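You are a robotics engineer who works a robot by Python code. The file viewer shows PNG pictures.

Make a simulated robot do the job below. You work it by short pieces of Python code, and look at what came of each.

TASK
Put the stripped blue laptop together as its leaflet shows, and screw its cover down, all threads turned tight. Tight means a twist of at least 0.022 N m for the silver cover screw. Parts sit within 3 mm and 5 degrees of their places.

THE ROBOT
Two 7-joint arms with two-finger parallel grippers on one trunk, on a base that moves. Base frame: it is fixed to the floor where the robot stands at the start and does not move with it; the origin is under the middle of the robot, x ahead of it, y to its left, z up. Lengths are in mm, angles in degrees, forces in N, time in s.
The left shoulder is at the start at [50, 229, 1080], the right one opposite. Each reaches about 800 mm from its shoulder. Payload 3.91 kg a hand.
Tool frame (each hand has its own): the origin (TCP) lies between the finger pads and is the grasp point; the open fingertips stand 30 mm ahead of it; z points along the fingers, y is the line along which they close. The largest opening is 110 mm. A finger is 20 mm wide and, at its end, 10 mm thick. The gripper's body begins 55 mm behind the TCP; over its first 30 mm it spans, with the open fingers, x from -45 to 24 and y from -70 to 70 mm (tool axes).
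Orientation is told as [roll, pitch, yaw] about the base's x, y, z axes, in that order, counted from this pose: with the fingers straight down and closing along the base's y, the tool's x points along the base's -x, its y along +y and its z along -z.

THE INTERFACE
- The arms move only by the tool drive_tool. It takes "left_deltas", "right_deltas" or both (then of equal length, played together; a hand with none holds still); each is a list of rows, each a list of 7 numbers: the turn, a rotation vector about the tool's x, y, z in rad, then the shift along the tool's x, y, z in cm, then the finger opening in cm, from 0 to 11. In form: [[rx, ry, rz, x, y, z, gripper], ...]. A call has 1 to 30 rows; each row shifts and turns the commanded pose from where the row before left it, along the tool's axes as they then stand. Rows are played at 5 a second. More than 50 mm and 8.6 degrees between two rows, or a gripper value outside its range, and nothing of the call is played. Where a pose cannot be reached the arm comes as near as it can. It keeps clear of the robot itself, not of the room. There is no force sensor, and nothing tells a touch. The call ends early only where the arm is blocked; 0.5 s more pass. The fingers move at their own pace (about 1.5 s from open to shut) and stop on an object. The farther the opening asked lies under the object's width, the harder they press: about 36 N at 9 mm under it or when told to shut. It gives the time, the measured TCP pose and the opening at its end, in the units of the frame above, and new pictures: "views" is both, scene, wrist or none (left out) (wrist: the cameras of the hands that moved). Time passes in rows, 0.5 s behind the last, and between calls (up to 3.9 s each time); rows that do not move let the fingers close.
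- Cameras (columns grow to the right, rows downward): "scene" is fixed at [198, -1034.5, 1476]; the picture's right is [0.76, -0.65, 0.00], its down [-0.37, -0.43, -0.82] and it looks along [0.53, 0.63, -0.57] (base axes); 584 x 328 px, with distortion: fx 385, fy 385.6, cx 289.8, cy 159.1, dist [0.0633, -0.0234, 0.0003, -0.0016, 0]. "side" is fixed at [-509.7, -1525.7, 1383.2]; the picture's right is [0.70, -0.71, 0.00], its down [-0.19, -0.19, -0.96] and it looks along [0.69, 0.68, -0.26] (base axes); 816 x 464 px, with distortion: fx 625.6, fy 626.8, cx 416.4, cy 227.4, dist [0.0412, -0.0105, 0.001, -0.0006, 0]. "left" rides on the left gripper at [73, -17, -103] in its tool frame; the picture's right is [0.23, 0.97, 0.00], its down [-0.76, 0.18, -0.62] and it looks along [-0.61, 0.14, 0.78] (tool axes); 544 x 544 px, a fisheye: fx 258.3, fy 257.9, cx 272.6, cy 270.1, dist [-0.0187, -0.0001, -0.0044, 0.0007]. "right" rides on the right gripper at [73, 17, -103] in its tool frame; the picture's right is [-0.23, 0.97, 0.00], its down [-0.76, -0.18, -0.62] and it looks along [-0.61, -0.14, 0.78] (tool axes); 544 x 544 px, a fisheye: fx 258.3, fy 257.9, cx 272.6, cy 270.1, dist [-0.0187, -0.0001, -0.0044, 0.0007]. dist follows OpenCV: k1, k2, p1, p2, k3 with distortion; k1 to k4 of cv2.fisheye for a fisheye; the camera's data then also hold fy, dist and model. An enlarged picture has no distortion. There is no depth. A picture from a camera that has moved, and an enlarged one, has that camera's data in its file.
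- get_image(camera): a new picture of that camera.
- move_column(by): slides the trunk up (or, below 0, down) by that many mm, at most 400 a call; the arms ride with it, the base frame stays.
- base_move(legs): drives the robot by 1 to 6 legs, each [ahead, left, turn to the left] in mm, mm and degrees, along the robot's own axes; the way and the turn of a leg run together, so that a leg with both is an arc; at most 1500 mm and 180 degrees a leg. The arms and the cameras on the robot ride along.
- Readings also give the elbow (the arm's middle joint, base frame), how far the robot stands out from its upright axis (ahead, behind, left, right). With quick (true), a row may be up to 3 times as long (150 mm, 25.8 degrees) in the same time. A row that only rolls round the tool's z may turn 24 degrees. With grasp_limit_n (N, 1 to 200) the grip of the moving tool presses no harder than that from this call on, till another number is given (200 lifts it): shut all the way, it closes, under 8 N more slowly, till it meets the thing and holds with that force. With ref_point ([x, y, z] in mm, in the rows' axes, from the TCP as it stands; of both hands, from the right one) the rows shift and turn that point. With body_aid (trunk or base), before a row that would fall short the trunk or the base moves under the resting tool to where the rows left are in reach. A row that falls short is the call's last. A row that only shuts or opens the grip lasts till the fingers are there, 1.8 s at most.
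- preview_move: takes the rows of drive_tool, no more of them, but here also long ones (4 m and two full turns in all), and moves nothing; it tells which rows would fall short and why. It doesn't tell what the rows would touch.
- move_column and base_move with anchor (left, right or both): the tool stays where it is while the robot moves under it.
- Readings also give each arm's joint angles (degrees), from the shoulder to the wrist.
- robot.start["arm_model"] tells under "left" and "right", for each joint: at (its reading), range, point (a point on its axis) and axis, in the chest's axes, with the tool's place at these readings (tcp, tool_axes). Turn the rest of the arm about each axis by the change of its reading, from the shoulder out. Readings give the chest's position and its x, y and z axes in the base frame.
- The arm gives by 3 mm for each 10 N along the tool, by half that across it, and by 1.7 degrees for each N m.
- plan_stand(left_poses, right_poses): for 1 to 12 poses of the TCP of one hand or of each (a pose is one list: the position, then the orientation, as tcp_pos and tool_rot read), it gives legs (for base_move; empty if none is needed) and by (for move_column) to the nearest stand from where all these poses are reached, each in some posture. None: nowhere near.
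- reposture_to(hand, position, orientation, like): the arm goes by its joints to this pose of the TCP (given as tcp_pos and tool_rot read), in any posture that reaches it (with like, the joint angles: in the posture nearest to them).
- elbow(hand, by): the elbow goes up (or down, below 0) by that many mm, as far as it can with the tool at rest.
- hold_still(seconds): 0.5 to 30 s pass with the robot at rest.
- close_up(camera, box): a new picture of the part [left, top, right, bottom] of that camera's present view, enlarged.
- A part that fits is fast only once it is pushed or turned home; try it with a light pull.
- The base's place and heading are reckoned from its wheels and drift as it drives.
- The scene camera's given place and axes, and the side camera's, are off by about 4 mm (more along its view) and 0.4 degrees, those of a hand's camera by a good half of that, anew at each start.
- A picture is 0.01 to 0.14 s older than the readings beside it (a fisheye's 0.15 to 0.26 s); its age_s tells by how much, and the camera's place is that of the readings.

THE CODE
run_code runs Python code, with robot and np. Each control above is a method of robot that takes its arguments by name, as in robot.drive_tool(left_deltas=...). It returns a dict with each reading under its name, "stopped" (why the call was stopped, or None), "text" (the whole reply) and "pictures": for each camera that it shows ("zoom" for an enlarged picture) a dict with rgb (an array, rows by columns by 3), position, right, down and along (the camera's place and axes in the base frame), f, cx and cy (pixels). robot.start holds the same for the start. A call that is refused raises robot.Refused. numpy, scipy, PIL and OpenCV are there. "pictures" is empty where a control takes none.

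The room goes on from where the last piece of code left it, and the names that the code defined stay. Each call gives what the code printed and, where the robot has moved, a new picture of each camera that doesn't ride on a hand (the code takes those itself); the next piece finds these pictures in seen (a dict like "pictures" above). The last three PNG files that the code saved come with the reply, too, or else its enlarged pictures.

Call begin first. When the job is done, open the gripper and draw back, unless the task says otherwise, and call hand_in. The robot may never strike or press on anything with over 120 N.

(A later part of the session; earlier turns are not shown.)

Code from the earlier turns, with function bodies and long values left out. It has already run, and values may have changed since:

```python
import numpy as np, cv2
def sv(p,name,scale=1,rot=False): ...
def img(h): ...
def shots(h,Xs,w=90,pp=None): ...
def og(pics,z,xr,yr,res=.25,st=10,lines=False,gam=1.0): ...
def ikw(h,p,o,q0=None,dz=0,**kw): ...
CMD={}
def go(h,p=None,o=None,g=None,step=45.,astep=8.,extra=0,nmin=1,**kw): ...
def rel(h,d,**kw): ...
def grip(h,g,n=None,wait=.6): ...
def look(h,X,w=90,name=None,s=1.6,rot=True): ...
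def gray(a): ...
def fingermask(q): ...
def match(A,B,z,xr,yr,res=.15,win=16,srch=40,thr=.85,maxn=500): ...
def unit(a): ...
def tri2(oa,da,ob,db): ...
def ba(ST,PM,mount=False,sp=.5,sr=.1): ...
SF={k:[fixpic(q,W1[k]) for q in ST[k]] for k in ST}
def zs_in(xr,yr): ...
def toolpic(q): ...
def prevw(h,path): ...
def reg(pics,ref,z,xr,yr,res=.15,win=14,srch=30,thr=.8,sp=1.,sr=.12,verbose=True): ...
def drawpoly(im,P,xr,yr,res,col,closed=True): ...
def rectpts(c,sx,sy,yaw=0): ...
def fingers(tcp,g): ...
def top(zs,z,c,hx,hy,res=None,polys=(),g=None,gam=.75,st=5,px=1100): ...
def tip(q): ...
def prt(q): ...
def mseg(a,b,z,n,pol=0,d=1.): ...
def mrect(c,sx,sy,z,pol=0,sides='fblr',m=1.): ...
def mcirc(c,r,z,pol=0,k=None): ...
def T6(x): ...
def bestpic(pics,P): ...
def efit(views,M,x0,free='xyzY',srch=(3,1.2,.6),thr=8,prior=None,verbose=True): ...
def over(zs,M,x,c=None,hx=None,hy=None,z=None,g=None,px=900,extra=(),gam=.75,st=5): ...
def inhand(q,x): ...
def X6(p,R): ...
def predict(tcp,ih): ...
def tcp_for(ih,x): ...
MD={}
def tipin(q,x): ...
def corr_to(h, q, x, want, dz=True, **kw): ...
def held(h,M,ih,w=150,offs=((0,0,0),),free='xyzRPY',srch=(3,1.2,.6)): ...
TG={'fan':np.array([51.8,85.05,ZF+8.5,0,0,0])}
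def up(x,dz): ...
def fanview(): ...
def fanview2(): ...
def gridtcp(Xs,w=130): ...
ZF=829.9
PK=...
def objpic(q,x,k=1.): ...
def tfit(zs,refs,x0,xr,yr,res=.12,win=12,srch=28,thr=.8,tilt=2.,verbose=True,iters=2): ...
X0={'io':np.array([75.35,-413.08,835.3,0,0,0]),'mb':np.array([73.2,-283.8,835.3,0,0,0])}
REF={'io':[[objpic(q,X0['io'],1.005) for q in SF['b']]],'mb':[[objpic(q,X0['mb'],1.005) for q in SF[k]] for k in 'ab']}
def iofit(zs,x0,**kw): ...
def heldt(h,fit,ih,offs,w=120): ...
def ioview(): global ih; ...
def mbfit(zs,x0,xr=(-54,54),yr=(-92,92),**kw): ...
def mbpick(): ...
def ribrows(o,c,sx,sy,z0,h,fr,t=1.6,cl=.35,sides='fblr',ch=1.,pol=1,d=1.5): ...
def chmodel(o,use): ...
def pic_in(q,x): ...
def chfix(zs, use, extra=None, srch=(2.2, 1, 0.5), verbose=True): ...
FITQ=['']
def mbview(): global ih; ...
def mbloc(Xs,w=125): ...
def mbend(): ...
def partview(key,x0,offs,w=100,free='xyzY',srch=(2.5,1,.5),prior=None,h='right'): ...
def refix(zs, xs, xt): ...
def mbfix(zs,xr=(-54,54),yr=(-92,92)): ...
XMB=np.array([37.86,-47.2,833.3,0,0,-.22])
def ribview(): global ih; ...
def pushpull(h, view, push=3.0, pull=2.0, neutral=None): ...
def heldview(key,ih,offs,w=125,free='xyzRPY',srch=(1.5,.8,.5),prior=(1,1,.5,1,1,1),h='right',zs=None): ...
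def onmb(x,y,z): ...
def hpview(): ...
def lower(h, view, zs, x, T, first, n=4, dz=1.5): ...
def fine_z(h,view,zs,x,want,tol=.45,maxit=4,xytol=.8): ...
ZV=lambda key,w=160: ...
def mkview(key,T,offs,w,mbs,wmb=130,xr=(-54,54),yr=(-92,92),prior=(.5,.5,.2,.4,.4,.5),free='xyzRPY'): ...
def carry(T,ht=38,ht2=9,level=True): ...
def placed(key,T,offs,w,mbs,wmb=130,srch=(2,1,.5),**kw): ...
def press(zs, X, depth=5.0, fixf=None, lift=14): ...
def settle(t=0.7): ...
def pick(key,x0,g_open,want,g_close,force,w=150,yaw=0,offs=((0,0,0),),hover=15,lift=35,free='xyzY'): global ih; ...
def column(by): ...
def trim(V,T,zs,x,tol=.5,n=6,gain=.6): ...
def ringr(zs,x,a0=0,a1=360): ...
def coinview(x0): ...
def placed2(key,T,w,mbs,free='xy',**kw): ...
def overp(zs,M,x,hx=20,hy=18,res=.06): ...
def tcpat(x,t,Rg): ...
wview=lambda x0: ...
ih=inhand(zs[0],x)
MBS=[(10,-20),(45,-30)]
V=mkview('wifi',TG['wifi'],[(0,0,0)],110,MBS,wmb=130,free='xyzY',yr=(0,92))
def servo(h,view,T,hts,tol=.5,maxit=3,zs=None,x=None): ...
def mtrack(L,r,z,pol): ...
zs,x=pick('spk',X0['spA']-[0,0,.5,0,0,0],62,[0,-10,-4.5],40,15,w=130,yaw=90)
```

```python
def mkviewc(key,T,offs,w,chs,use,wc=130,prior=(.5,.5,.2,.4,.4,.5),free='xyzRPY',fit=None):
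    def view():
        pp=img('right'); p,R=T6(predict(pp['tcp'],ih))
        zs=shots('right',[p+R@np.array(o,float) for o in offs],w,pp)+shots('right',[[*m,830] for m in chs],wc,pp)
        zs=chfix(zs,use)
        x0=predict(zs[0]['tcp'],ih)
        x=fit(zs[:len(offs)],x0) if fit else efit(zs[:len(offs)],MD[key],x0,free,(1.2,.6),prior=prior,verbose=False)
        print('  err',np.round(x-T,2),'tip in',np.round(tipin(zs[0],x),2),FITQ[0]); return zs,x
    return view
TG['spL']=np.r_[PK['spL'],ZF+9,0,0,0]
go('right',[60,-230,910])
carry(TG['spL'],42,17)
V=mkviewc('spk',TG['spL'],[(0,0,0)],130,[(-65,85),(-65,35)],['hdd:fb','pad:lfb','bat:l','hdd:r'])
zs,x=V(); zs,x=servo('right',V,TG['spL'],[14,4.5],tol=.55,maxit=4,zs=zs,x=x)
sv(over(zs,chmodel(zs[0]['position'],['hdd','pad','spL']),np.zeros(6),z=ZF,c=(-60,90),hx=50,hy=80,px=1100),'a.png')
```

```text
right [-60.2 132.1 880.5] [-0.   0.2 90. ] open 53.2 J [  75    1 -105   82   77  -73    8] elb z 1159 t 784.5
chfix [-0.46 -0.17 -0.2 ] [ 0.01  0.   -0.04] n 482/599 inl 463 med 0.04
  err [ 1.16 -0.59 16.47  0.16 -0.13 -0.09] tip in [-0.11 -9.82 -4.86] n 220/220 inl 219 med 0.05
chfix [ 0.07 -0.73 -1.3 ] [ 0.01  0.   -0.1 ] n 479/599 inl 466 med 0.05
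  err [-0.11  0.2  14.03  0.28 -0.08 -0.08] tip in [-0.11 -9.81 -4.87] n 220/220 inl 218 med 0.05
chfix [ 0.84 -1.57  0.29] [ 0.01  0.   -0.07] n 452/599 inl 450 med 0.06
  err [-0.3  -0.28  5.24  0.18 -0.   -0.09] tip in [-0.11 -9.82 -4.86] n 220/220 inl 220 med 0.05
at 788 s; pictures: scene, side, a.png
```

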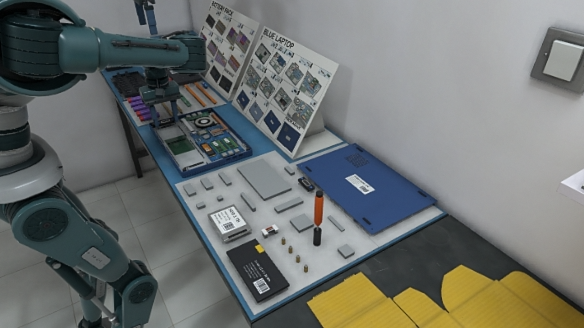

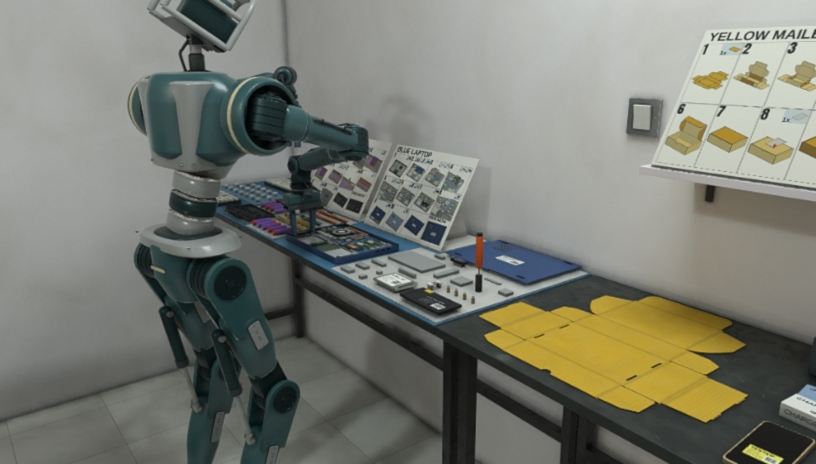

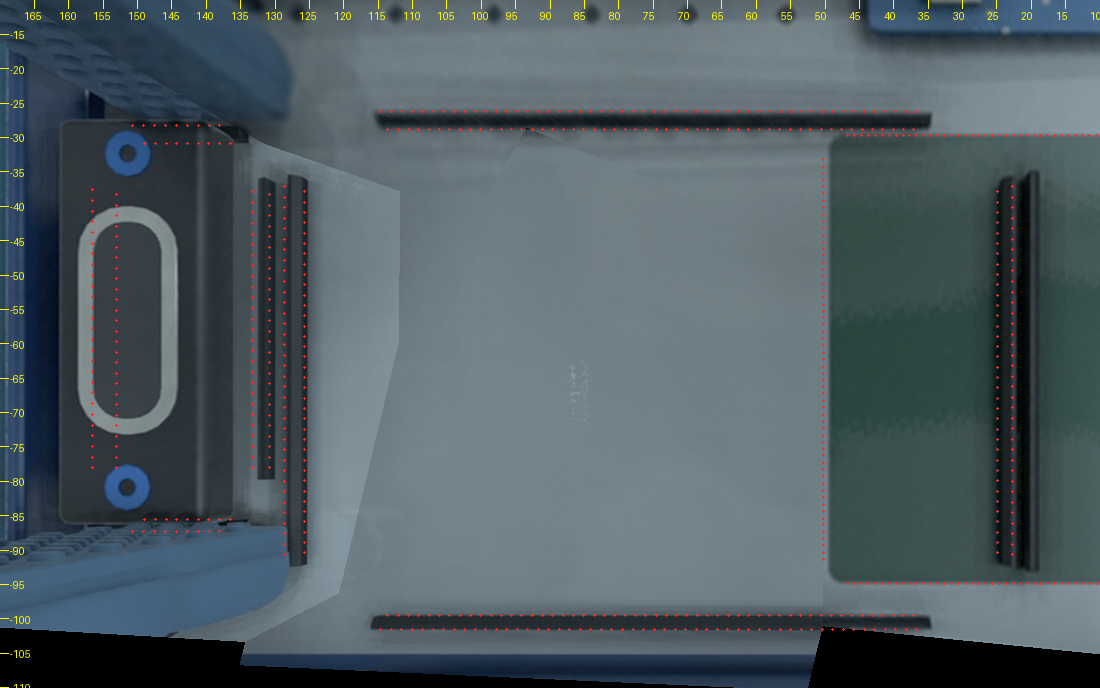

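```python
V=mkviewc('spk',TG['spL'],[(0,0,0)],130,[(-65,85),(-65,35)],['hdd:fbl','pad:lfb','spL:r'])
zs,x=V(); sv(over(zs,chmodel(zs[0]['position'],['hdd','pad','spL']),np.zeros(6),z=ZF,c=(-60,90),hx=50,hy=80,px=900),'a.png')
zs,x=trim(V,TG['spL'],zs,x,.6,4,.5)
zs,x,nz=lower('right',V,zs,x,TG['spL'],x[2]-TG['spL'][2]-.3); print(nz)
zs,x=pushpull('right',V,2.5,2,nz)
sv(top(zs,ZF+2,(-60,135),45,28,px=900,gam=.6),'b.png')
```

```text
chfix [ 0.83 -0.85  0.29] [ 0.01 -0.   -0.06] n 497/579 inl 423 med 0.05
  err [-0.31  0.45  5.26  0.18 -0.01 -0.07] tip in [-0.11 -9.82 -4.86] n 220/220 inl 220 med 0.05
chfix [ 1.08 -0.28 -0.47] [ 0.  -0.  -0.1] n 464/579 inl 402 med 0.05
  err [-0.09 -0.47  0.39  0.28 -0.12 -0.1 ] tip in [-0.11 -9.82 -4.87] n 220/220 inl 220 med 0.05
  lag 0.07
chfix [ 1.03 -0.25 -0.38] [-0.   -0.   -0.11] n 459/579 inl 401 med 0.04
  err [-0.09 -0.46  0.36  0.27 -0.14 -0.1 ] tip in [-0.11 -9.84 -4.87] n 220/220 inl 220 med 0.05
  lag 1.54
863.9145278693829
chfix [ 0.16 -0.66  0.02] [-0.   -0.   -0.11] n 459/579 inl 398 med 0.04
  err [-0.08 -0.37  0.23  0.42 -0.31 -0.21] tip in [-0.12 -9.89 -4.88] n 220/220 inl 220 med 0.05
 pushed 859.8792061974026 864.1768806621959
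chfix [ 1.78  0.17 -0.03] [-0.01 -0.01  0.02] n 456/579 inl 412 med 0.05
  err [-0.03 -0.41  0.01  0.27 -0.09 -0.17] tip in [-0.11 -9.89 -4.88] n 220/220 inl 220 med 0.05
 pulled 865.9145278693827 863.9766818939461
at 795 s; pictures: scene, side, a.png, b.png
```

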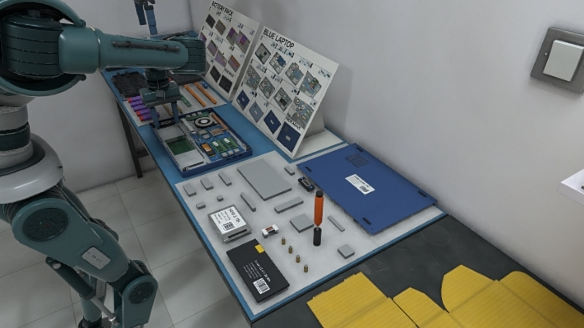

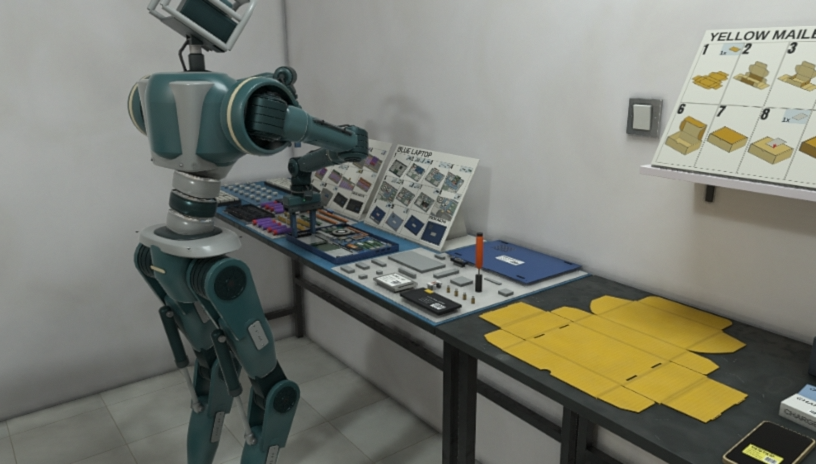

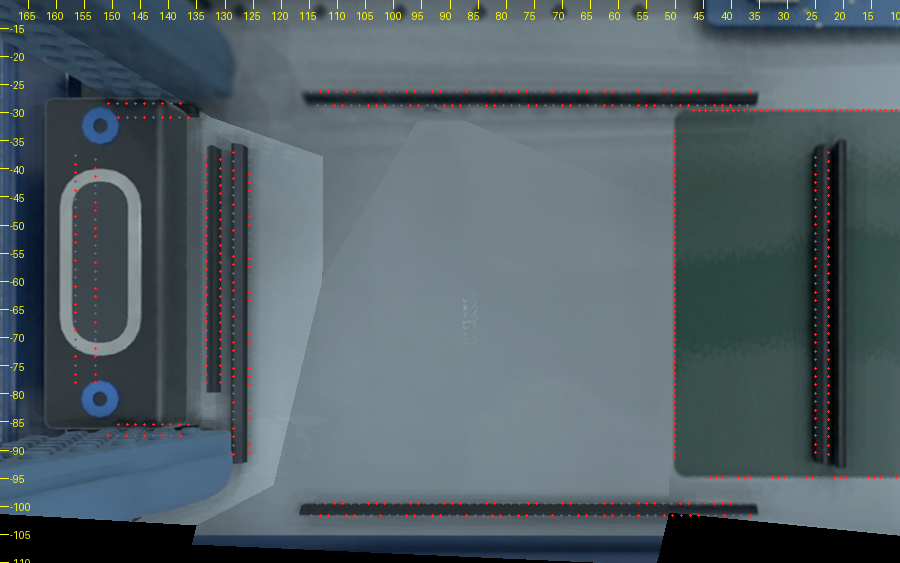

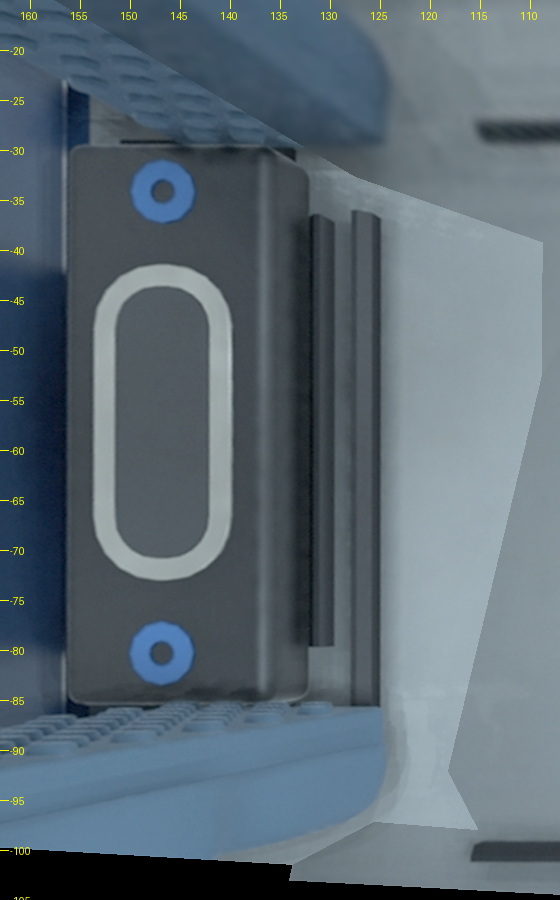

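```python
grip('right',58); rel('right',[0,0,35],step=5)
go('right',[30,-150,915],[0,0,0],62)
zs,x=pick('spk',X0['spB'],62,[0,10,-4.5],40,15,w=130,yaw=90)
TG['spR']=np.r_[PK['spR'],ZF+9,0,0,0]
go('right',[60,-300,910])
carry(TG['spR'],42,17)
def spRview():
    pp=img('right'); p,R=T6(predict(pp['tcp'],ih))
    zs=shots('right',[p],130,pp)+shots('right',[[-60,-100,830],[-10,-128,833]],130,pp)
    zs=chfix(zs,['bat:fbr','spR:fb'],srch=(1.8,1,.5))
    x=efit(zs[:1],MD['spk'],predict(zs[0]['tcp'],ih),'xyzRPY',(1.2,.6),prior=(.5,.5,.2,.4,.4,.5),verbose=False)
    xm=tfit(zs[2:],REF['mb'],XMB,(-54,0),(-92,-50),res=.14,tilt=.1,iters=1,verbose=False)
    print('  err',np.round(x-TG['spR'],2),'tip in',np.round(tipin(zs[0],x),2),'mb check',None if xm is None else np.round(xm-XMB,2)); return zs,x
zs,x=spRview()
sv(over(zs,chmodel(zs[0]['position'],['bat','spR']),np.zeros(6),z=ZF,c=(-50,-125),hx=62,hy=45,px=1000),'a.png')
```

```text
right [ 161.9 -376.7  886.9] [ 0.1  0.2 -0.1] open 62.2 J [ 73  60 -97  65  92 -67  19] elb z 1197 t 805.6
fit [ 154.53 -375.57  843.06    0.      0.    -89.97] n 220/220 inl 220 med 0.05
  tip in [ 0.07  9.02 14.02] [ 0.13  0.3  89.86] n 220/220 inl 220 med 0.05
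shift [  0.98   0.07 -10.02]
fit [ 153.05 -375.37  843.58    0.      0.    -89.87] n 220/220 inl 220 med 0.05
  tip in [-1.21 10.21  4.65] [ 0.13  0.19 89.88] n 220/220 inl 220 med 0.05
shift [-0.2  -1.21 -9.15]
fit [ 154.35 -376.68  842.41    0.      0.    -89.87] n 220/220 inl 220 med 0.05
  tip in [ 0.15  9.34 -3.58] [ 0.15  0.26 89.91] n 220/220 inl 220 med 0.05
shift [ 0.66  0.15 -0.92]
fit [ 154.67 -376.18  843.      0.      0.    -89.95] n 220/220 inl 220 med 0.05
  tip in [-0.11 10.42 -5.2 ] [ 0.14  0.2  89.9 ] n 220/220 inl 220 med 0.05
shift [-0.42 -0.11  0.7 ]
fit [ 154.65 -376.12  843.01    0.      0.    -89.95] n 220/220 inl 219 med 0.05
  tip in [-0.04 10.45 -5.1 ] [ 0.14  0.19 89.9 ] n 220/220 inl 219 med 0.05
shift [-0.45 -0.04  0.6 ]
fit [ 153.35 -375.5   841.94    0.      0.    -90.01] n 220/220 inl 219 med 0.05
  tip in [ 0.03 10.47 -4.12] [ 0.07  0.2  89.84] n 220/220 inl 219 med 0.05
grip 53.1
fit [ 153.34 -375.62  841.95    0.      0.    -90.03] n 220/220 inl 220 med 0.05
  tip in [-0.09 10.48 -4.13] [ 0.07  0.2  89.86] n 220/220 inl 220 med 0.05
held [ 152.65 -374.78  876.58    0.3     0.19  -89.85] tip in [-0.09 10.44 -4.13] [-0.02  0.49 89.82] n 220/220 inl 220 med 0.05
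right [ -57.2 -130.8  880. ] [-0.1  0.1 89.8] open 53.1 J [  74   50 -109  121   64  -70    1] elb z 1184 t 824.9
chfix [ 1.4  0.3 -0.1] [ 0.   -0.   -0.05] n 132/410 inl 125 med 0.00
  err [ 0.94  0.86 16.14  0.3  -0.06 -0.15] tip in [-0.06 10.44 -4.1 ] mb check [ 0.39  0.88 -0.43  0.01  0.   -0.09]
at 825 s; pictures: scene, side, a.png
```

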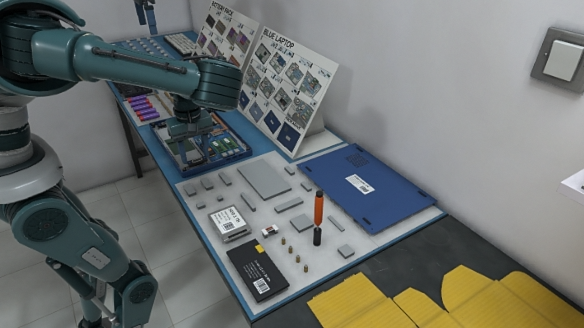

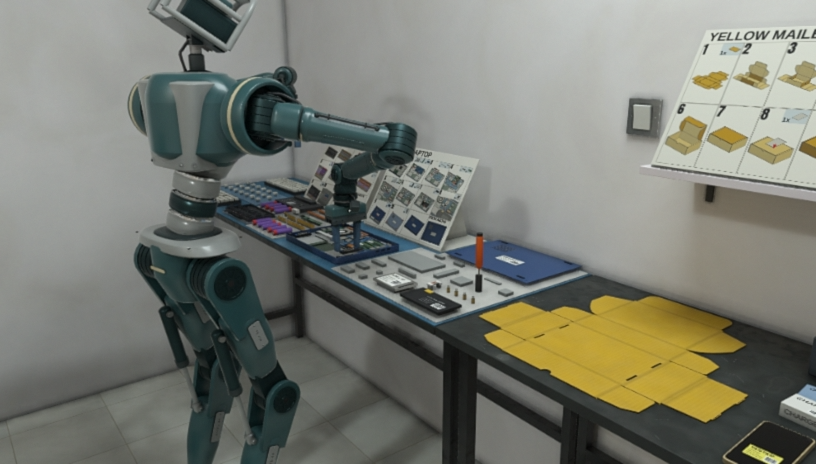

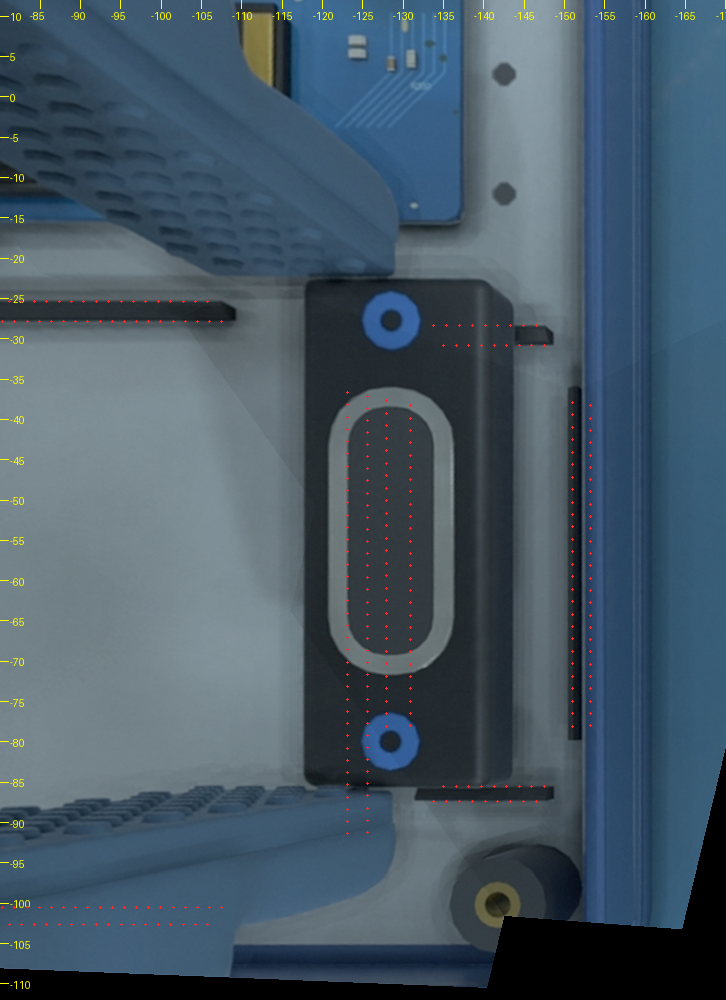

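```python
import inspect, glob
def spRview2():
    pp=img('right'); p,R=T6(predict(pp['tcp'],ih))
    zs=shots('right',[p],130,pp)+shots('right',[[-60,-100,830],[-5,-120,833]],130,pp)
    z2=chfix(zs,['bat:fb','spR:fb'],srch=(1.8,1,.5),verbose=False)
    xm=tfit(z2[2:],REF['mb'],XMB,(-54,0),(-92,-50),res=.14,tilt=.1,iters=1,verbose=False)
    d=np.zeros(6); d[1]=xm[1]-XMB[1]
    zs=refix(z2,XMB+d,XMB)
    x=efit(zs[:1],MD['spk'],predict(zs[0]['tcp'],ih),'xyzRPY',(1.2,.6),prior=(.5,.5,.2,.4,.4,.5),verbose=False)
    print('  err',np.round(x-TG['spR'],2),'tip in',np.round(tipin(zs[0],x),2),'mb',np.round(xm-XMB,2),FITQ[0]); return zs,x
T=TG['spR']
zs,x=spRview2()
sv(over(zs,MD['spk'],x,c=(-50,-125),hx=65,hy=45,z=830,extra=[(chmodel(zs[0]['position'],['bat:fbr','spR:fblr']),np.zeros(6))],px=1100),'a.png')
sv(img('right'),'b.png',1.5,True)
```

```text
err [ 0.94  0.01 16.08  0.29 -0.06 -0.17] tip in [-0.06 10.45 -4.1 ] mb [ 0.48  0.54 -0.6   0.01  0.01 -0.1 ] n 220/220 inl 220 med 0.05
at 825 s; pictures: a.png, b.png
```

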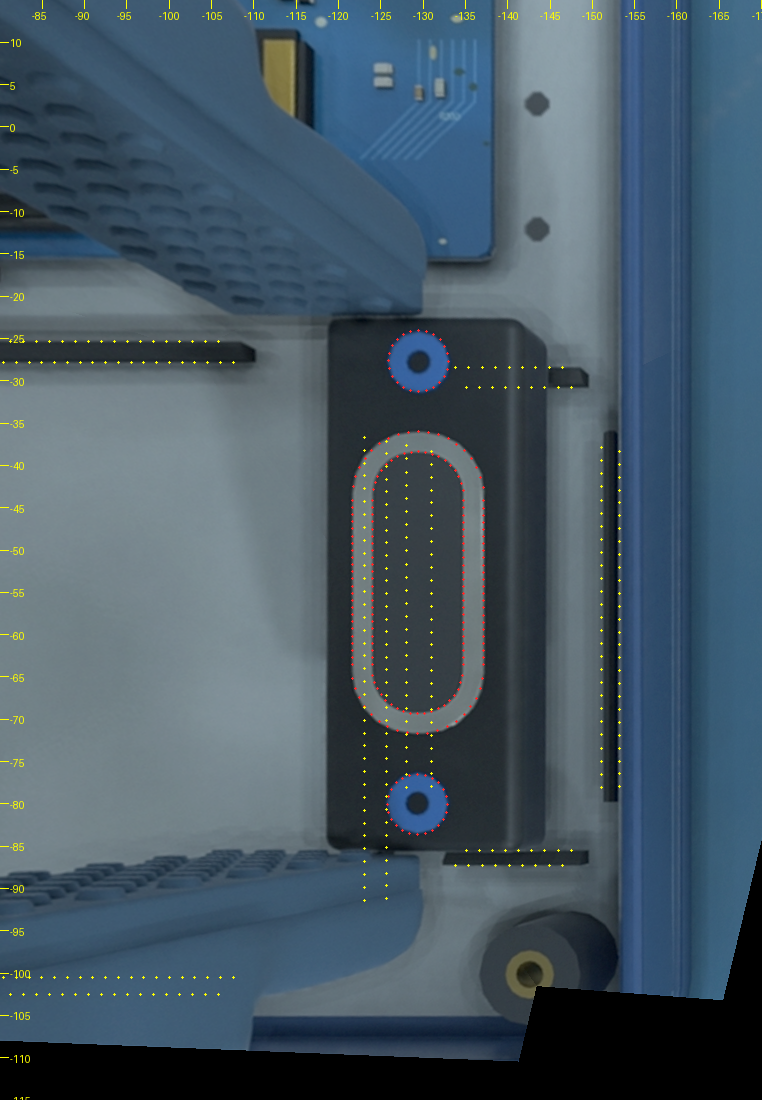

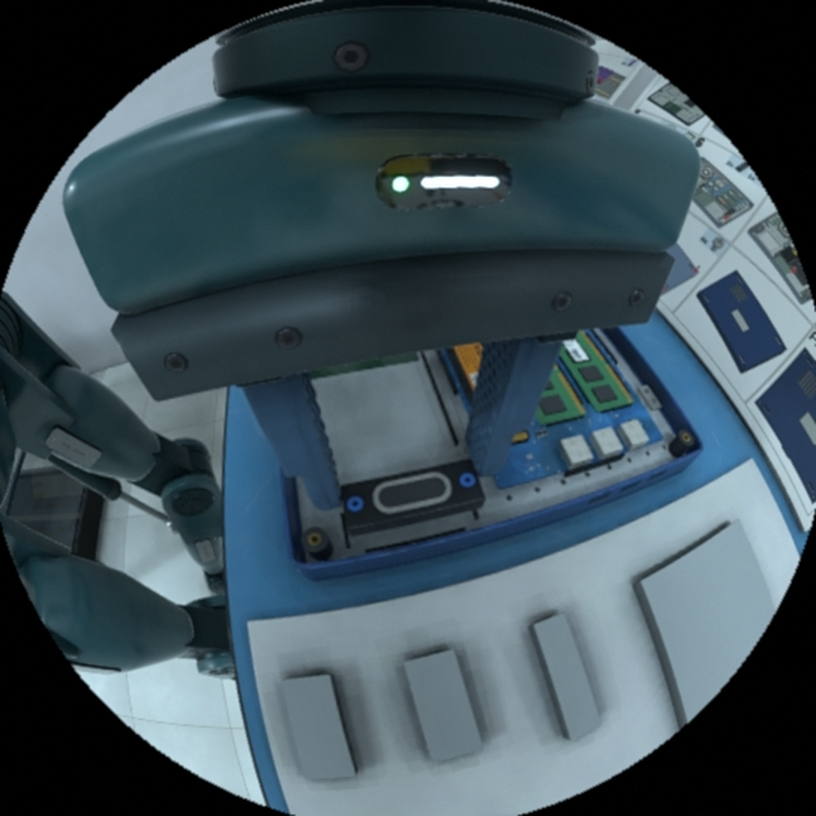

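```python
V=spRview2
zs,x=servo('right',V,T,[8,4.5],tol=.5,maxit=3,zs=zs,x=x)
zs,x=trim(V,T,zs,x,tol=.5,n=4,gain=.55)
sv(over(zs,MD['spk'],x,c=(-50,-125),hx=65,hy=45,z=835,g=53.8,px=1100),'a.png')
```

```text
err [ 0.08  0.61  8.12  0.31 -0.04 -0.15] tip in [-0.06 10.45 -4.1 ] mb [ 0.44  0.68 -0.45  0.01  0.01 -0.13] n 220/220 inl 220 med 0.05
  err [ 0.22  0.51  8.26  0.31 -0.05 -0.15] tip in [-0.07 10.44 -4.1 ] mb [ 0.38  0.69 -0.39  0.01  0.01 -0.11] n 220/220 inl 220 med 0.05
  err [-0.39 -0.4   8.34  0.32 -0.03 -0.14] tip in [-0.07 10.45 -4.1 ] mb [ 0.19  0.35 -0.09  0.01  0.01 -0.07] n 220/220 inl 220 med 0.05
  err [ 0.16  0.61  4.2   0.25  0.08 -0.24] tip in [-0.06 10.44 -4.09] mb [ 0.82 -0.95 -1.14  0.    0.01 -0.2 ] n 220/220 inl 220 med 0.05
  err [ 0.29  0.54  4.22  0.25  0.07 -0.22] tip in [-0.06 10.44 -4.09] mb [ 0.88 -0.85 -1.16  0.01  0.02 -0.23] n 220/220 inl 220 med 0.05
  err [ 0.24  0.56  4.21  0.26  0.07 -0.22] tip in [-0.06 10.44 -4.1 ] mb [ 0.72 -0.87 -1.16  0.01  0.01 -0.13] n 220/220 inl 220 med 0.05
  err [-0.48 -0.19  4.2   0.4  -0.03 -0.23] tip in [-0.06 10.44 -4.1 ] mb [ 0.36  0.24 -0.48  0.03  0.   -0.11] n 220/220 inl 220 med 0.05
at 833 s; pictures: scene, side, a.png
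```

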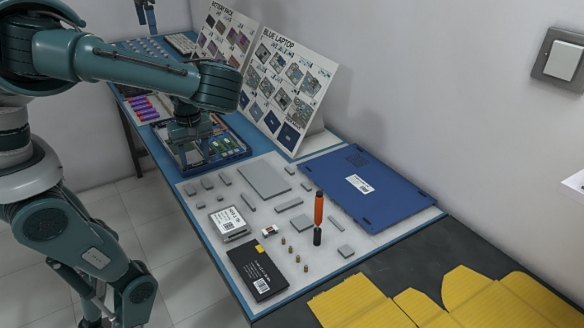

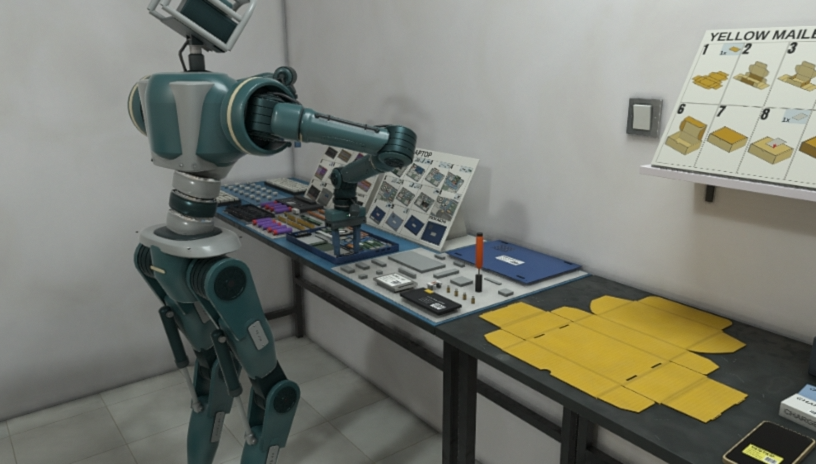

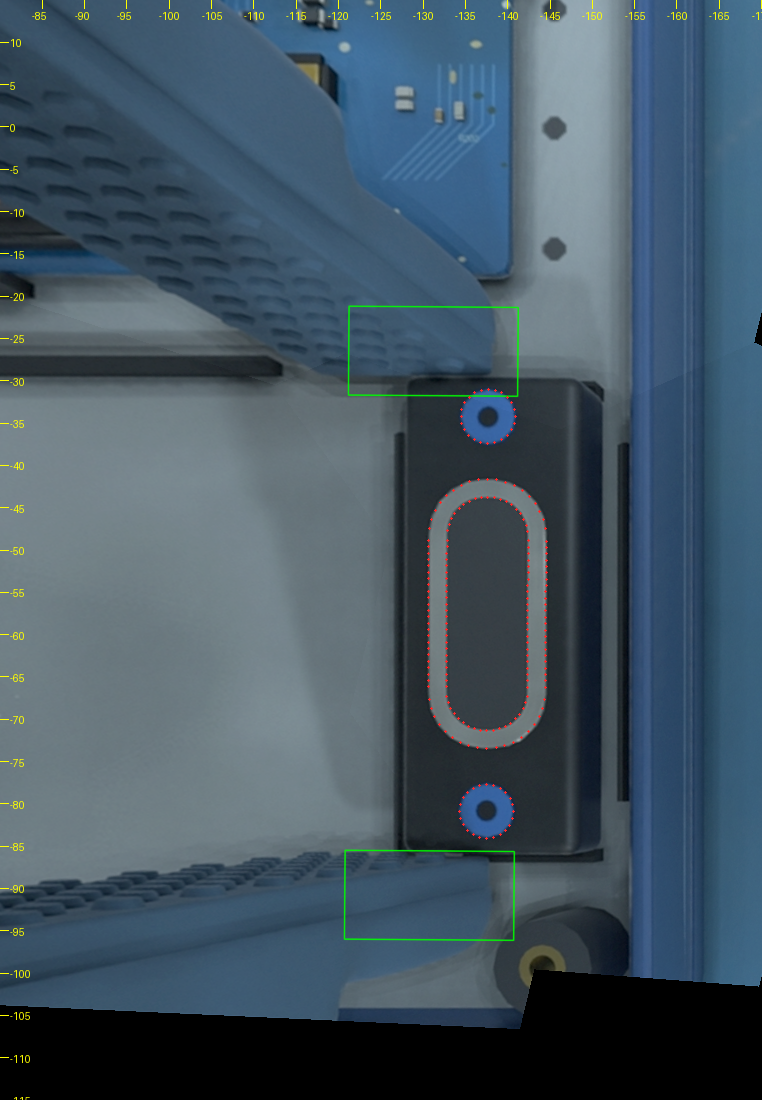

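```python
zs,x,nz=lower('right',V,zs,x,T,4.0)
print('nz',nz,CMD['right'][0])
```

```text
err [-0.15 -0.3   0.43  0.28 -0.03 -0.14] tip in [-0.07 10.44 -4.08] mb [ 0.29  0.45 -0.32  0.01  0.   -0.06] n 220/220 inl 220 med 0.05
  lag 0.23
  err [-0.49 -0.43  1.41  0.26  0.04 -0.21] tip in [-0.08 10.43 -4.1 ] mb [-0.06  0.39  0.75  0.01  0.01 -0.11] n 220/220 inl 220 med 0.05
  lag 2.68
nz 866.6732123224812 [ -59.051 -131.497  863.989]
at 835 s; pictures: scene, side, 2055_zoom.png, 2056_zoom.png, 2057_zoom.png
```

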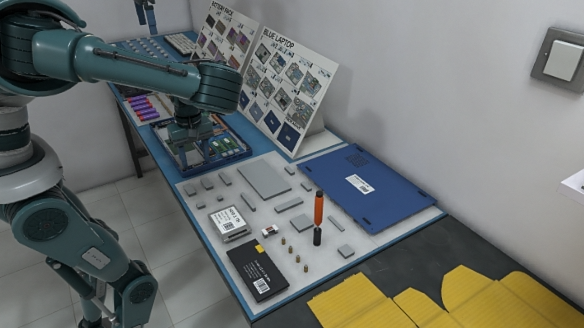

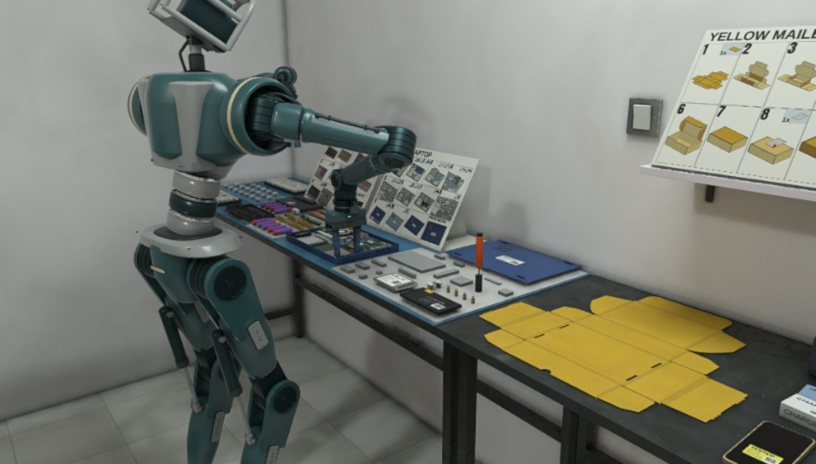

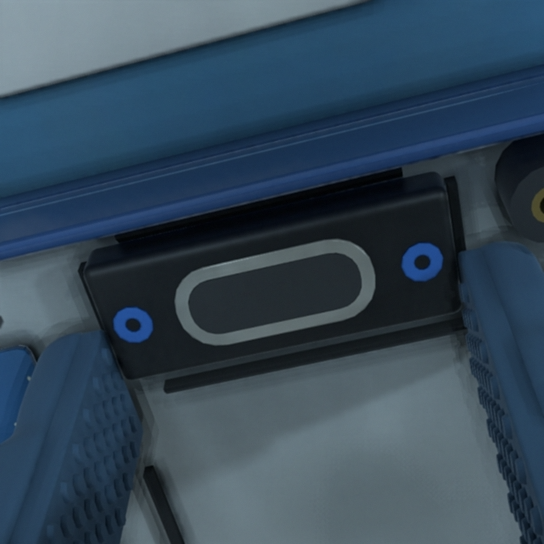

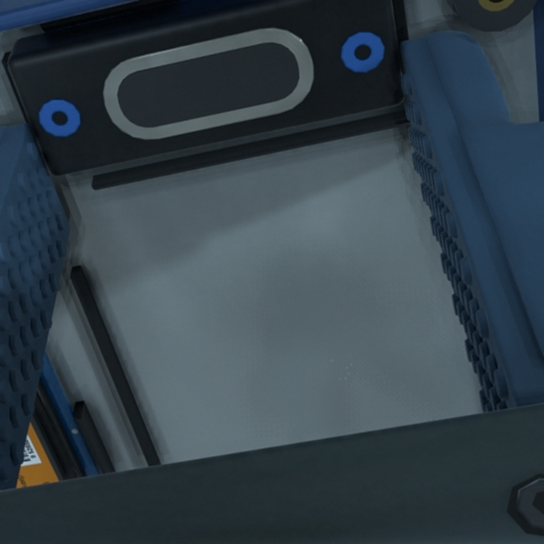

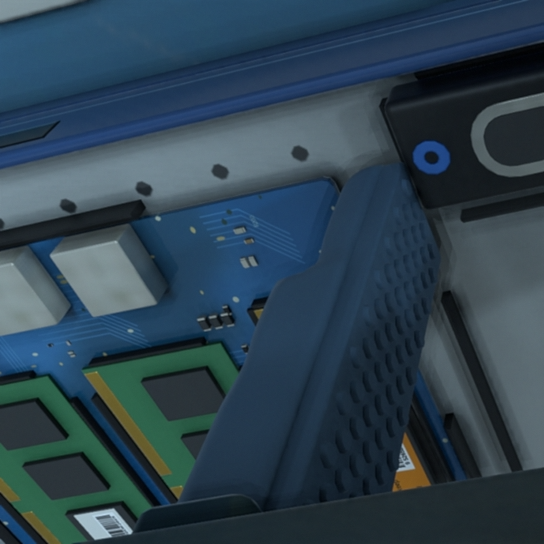

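```python
V=mkview('spk',T,[(0,0,0)],130,[(-5,-120)],130,xr=(-54,20),yr=(-92,-30))
zs,x=V()
zs,x=pushpull('right',V,3.0,2.0,865.4)
sv(zs[0],'a.png',1.3,True)
```

```text
mbfix [ 1.27 -0.61  0.49 -0.02 -0.03  0.01] err [-0.44 -0.67  0.86  0.25  0.02 -0.15] tip in [-0.08 10.43 -4.1 ] n 220/220 inl 220 med 0.05
mbfix [-1.97 -2.21  0.6  -3.14  0.03  0.31] err [-2.85 -2.21  5.25 -3.01 -0.06 -0.07] tip in [-0.09 10.4  -4.13] n 220/220 inl 220 med 0.05
 pushed 860.9891750726026 869.4233374728151
mbfix [ 0.71  0.65  0.77 -0.02 -0.02  0.12] err [-0.39 -0.83  3.94  0.34 -0.02 -0.2 ] tip in [-0.1  10.4  -4.12] n 220/220 inl 220 med 0.05
 pulled 867.3999999999997 868.7794340165241
at 840 s; pictures: scene, side, a.png
```

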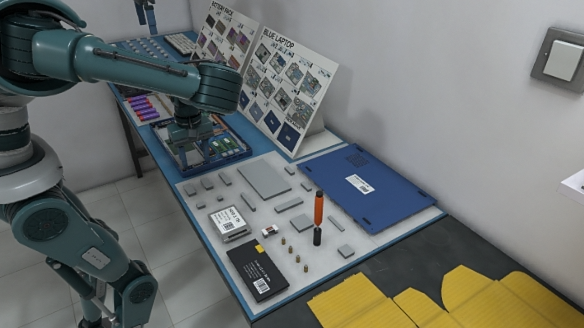

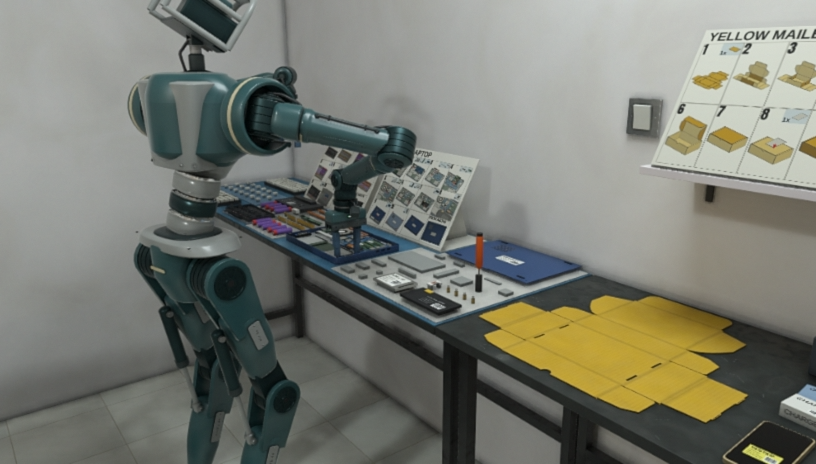

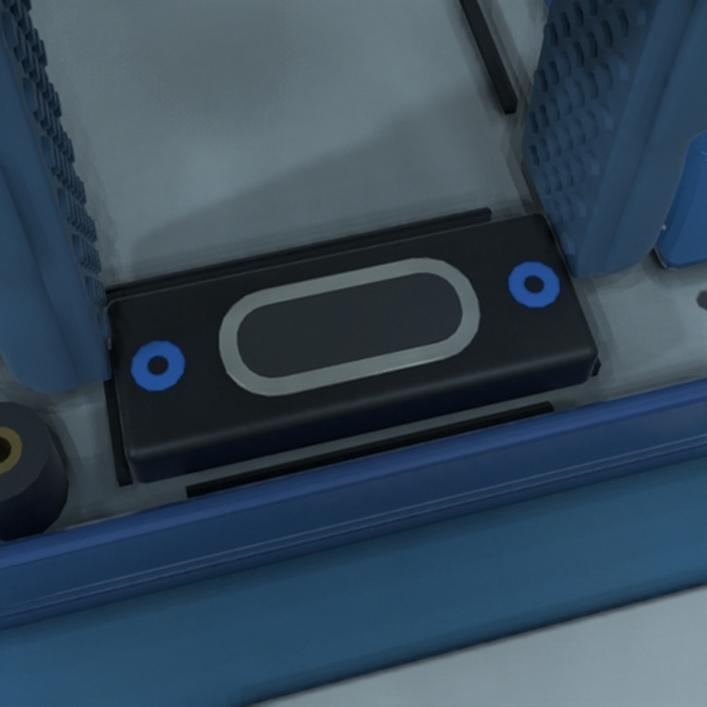

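```python
rel('right',[0.25,0.6,1.5],step=1); settle(.6); zs,x=V(); print(CMD['right'][0])
rel('right',[0,0,-2.0],step=1); settle(.6); zs,x=V(); print(CMD['right'][0])
rel('right',[0,0,-2.0],step=1); settle(.6); zs,x=V(); print(CMD['right'][0])
sv(zs[0],'a.png',1.3,True)
```

```text
mbfix [ 0.71  0.43 -0.03 -0.01 -0.05  0.04] err [-0.64 -0.25  1.34  0.28 -0.11 -0.17] tip in [-0.1  10.4  -4.13] n 220/220 inl 220 med 0.05
[ -58.801 -130.897  865.9  ]
mbfix [ 1.1  -0.12  1.59 -0.01 -0.01  0.03] err [-0.37 -0.2   0.64  0.11 -0.07 -0.12] tip in [-0.09 10.4  -4.12] n 220/220 inl 220 med 0.05
[ -58.801 -130.897  863.9  ]
mbfix [ 1.05 -0.18  1.62 -0.   -0.01  0.02] err [-0.25 -0.18  0.51  0.13 -0.11 -0.12] tip in [-0.1  10.4  -4.12] n 220/220 inl 220 med 0.05
[ -58.801 -130.897  861.9  ]
at 843 s; pictures: scene, side, a.png
```

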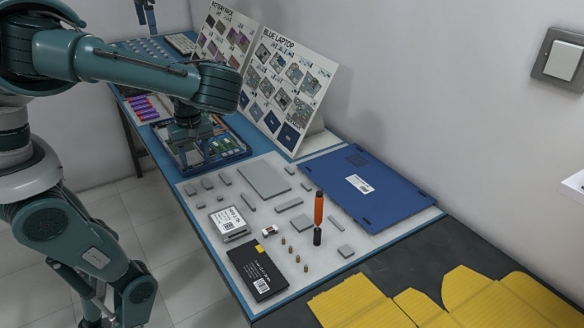

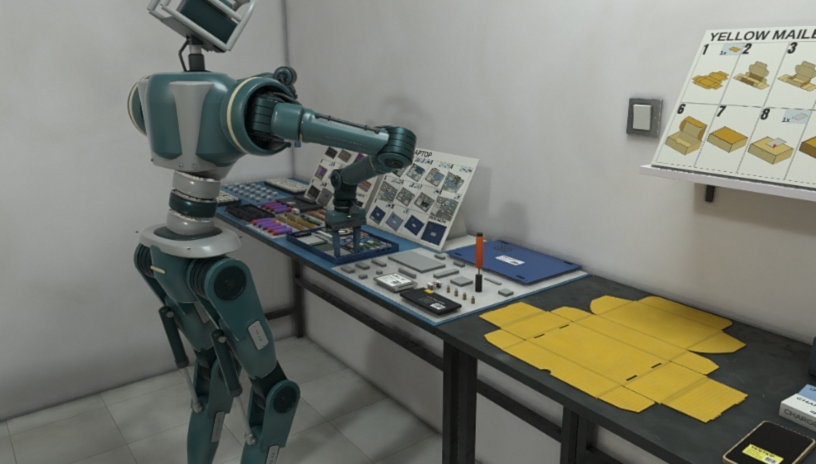

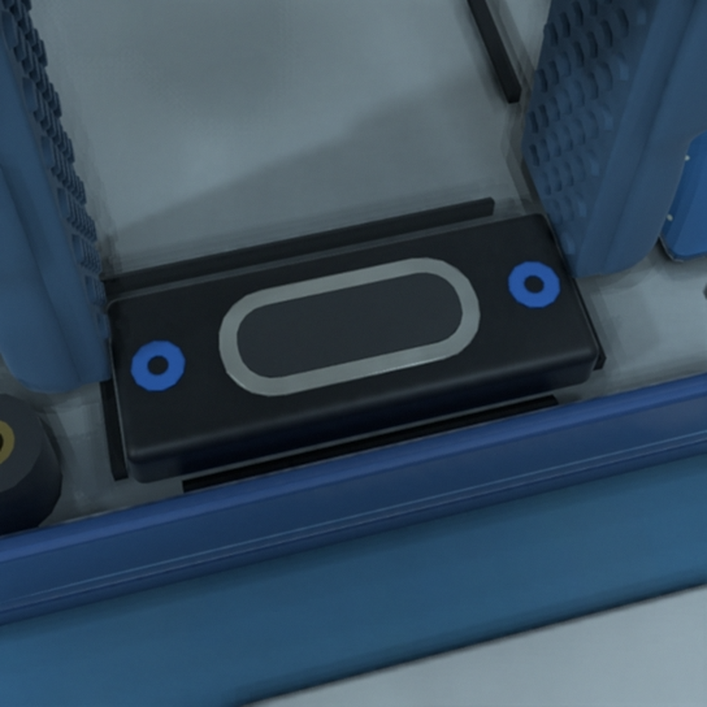

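```python
rel('right',[0,0,-2.2],step=1); settle(.8); zs,x=V(); print(CMD['right'][0])
go('right',np.r_[CMD['right'][0][:2],867.0],step=1.5); settle(.6); zs,x=V(); print(CMD['right'][0])
sv(zs[0],'a.png',1.3,True)
```

```text
mbfix [-1.84 -2.12  0.84 -3.31  0.06  0.16] err [-2.79 -1.75  5.22 -3.28 -0.08  0.02] tip in [-0.11 10.34 -4.1 ] n 220/220 inl 220 med 0.05
[ -58.801 -130.897  859.7  ]
mbfix [ 1.86 -0.44  1.17 -0.03 -0.03 -0.03] err [ 0.34  0.68  3.29  0.22 -0.11 -0.18] tip in [-0.12 10.34 -4.1 ] n 220/220 inl 220 med 0.05
[ -58.801 -130.897  867.   ]
at 847 s; pictures: scene, side, a.png
```

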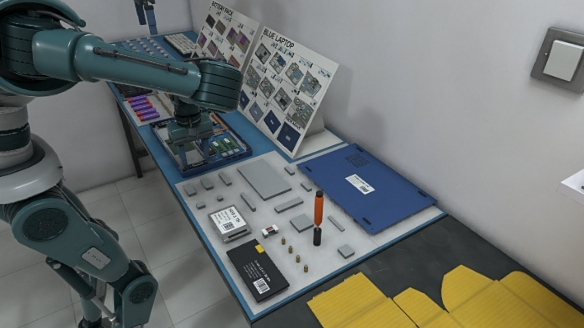

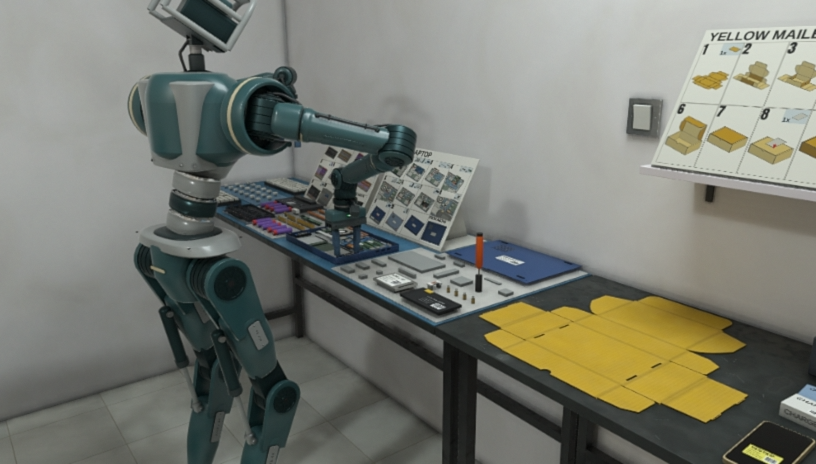

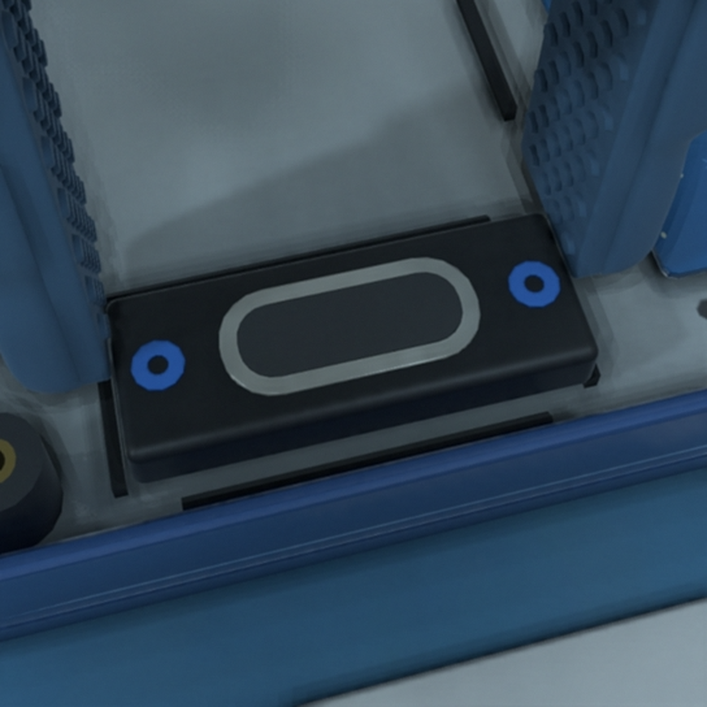

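```python
def mbfix2(zs,xr=(-54,54),yr=(-92,92),x0=None):
    x=tfit(zs,REF['mb'],XMB if x0 is None else x0,xr,yr,res=.14,tilt=.15,iters=2,verbose=False,srch=24)
    return refix(zs,x,XMB)
LAST={}
def anchor(zs,key='right'):
    # put the pictures where the hand last truly was (for use while pushing)
    p,R=zs[0]['tcp']; d=LAST[key]-p
    return refix(zs,np.zeros(6),np.r_[d,0,0,0])
def Vs(anch=True):
    pp=img('right'); p,R=T6(predict(pp['tcp'],ih))
    zs=shots('right',[p],130,pp)+shots('right',[[-5,-120,833],[30,-115,833]],130,pp); raw=zs[0]['tcp'][0].copy()
    if anch: zs=anchor(zs)
    zs=mbfix2(zs,(-54,40),(-92,-30)); x=efit(zs[:1],MD['spk'],predict(zs[0]['tcp'],ih),'xyzRPY',(1.2,.6),prior=(.5,.5,.2,.4,.4,.5),verbose=False)
    LAST['right']=zs[0]['tcp'][0].copy()
    print('cmd %.1f raw %.1f'%(CMD['right'][0][2],raw[2]),'err',np.round(x-T,2),'tip in',np.round(tipin(zs[0],x),2)); return zs,x
zs,x=Vs(False)
rel('right',[-0.2,-0.3,-1.5],step=1); settle(.6); zs,x=Vs()
for dz in (-2,-2,-2):
    rel('right',[0,0,dz],step=1); settle(.7); zs,x=Vs()
sv(zs[0],'a.png',1.3,True)
zb=look('right',[-96,-143,840],50,'b',1.5)
```

```text
cmd 867.0 raw 867.0 err [ 0.42  0.89  3.12  0.25 -0.1  -0.27] tip in [-0.12 10.34 -4.1 ]
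cmd 865.5 raw 866.3 err [ 0.22  0.19  1.33  0.15 -0.15 -0.29] tip in [-0.12 10.34 -4.1 ]
cmd 863.5 raw 864.8 err [-0.15  0.17 -0.16  0.12 -0.24 -0.15] tip in [-0.12 10.34 -4.1 ]
cmd 861.5 raw 864.6 err [-0.29  0.33 -0.07  0.08 -0.19 -0.28] tip in [-0.12 10.34 -4.1 ]
cmd 859.5 raw 863.7 err [-0.11  0.52 -0.38  0.09 -0.25 -0.3 ] tip in [-0.14 10.33 -4.13]
at 852 s; pictures: scene, side, a.png, b.png
```

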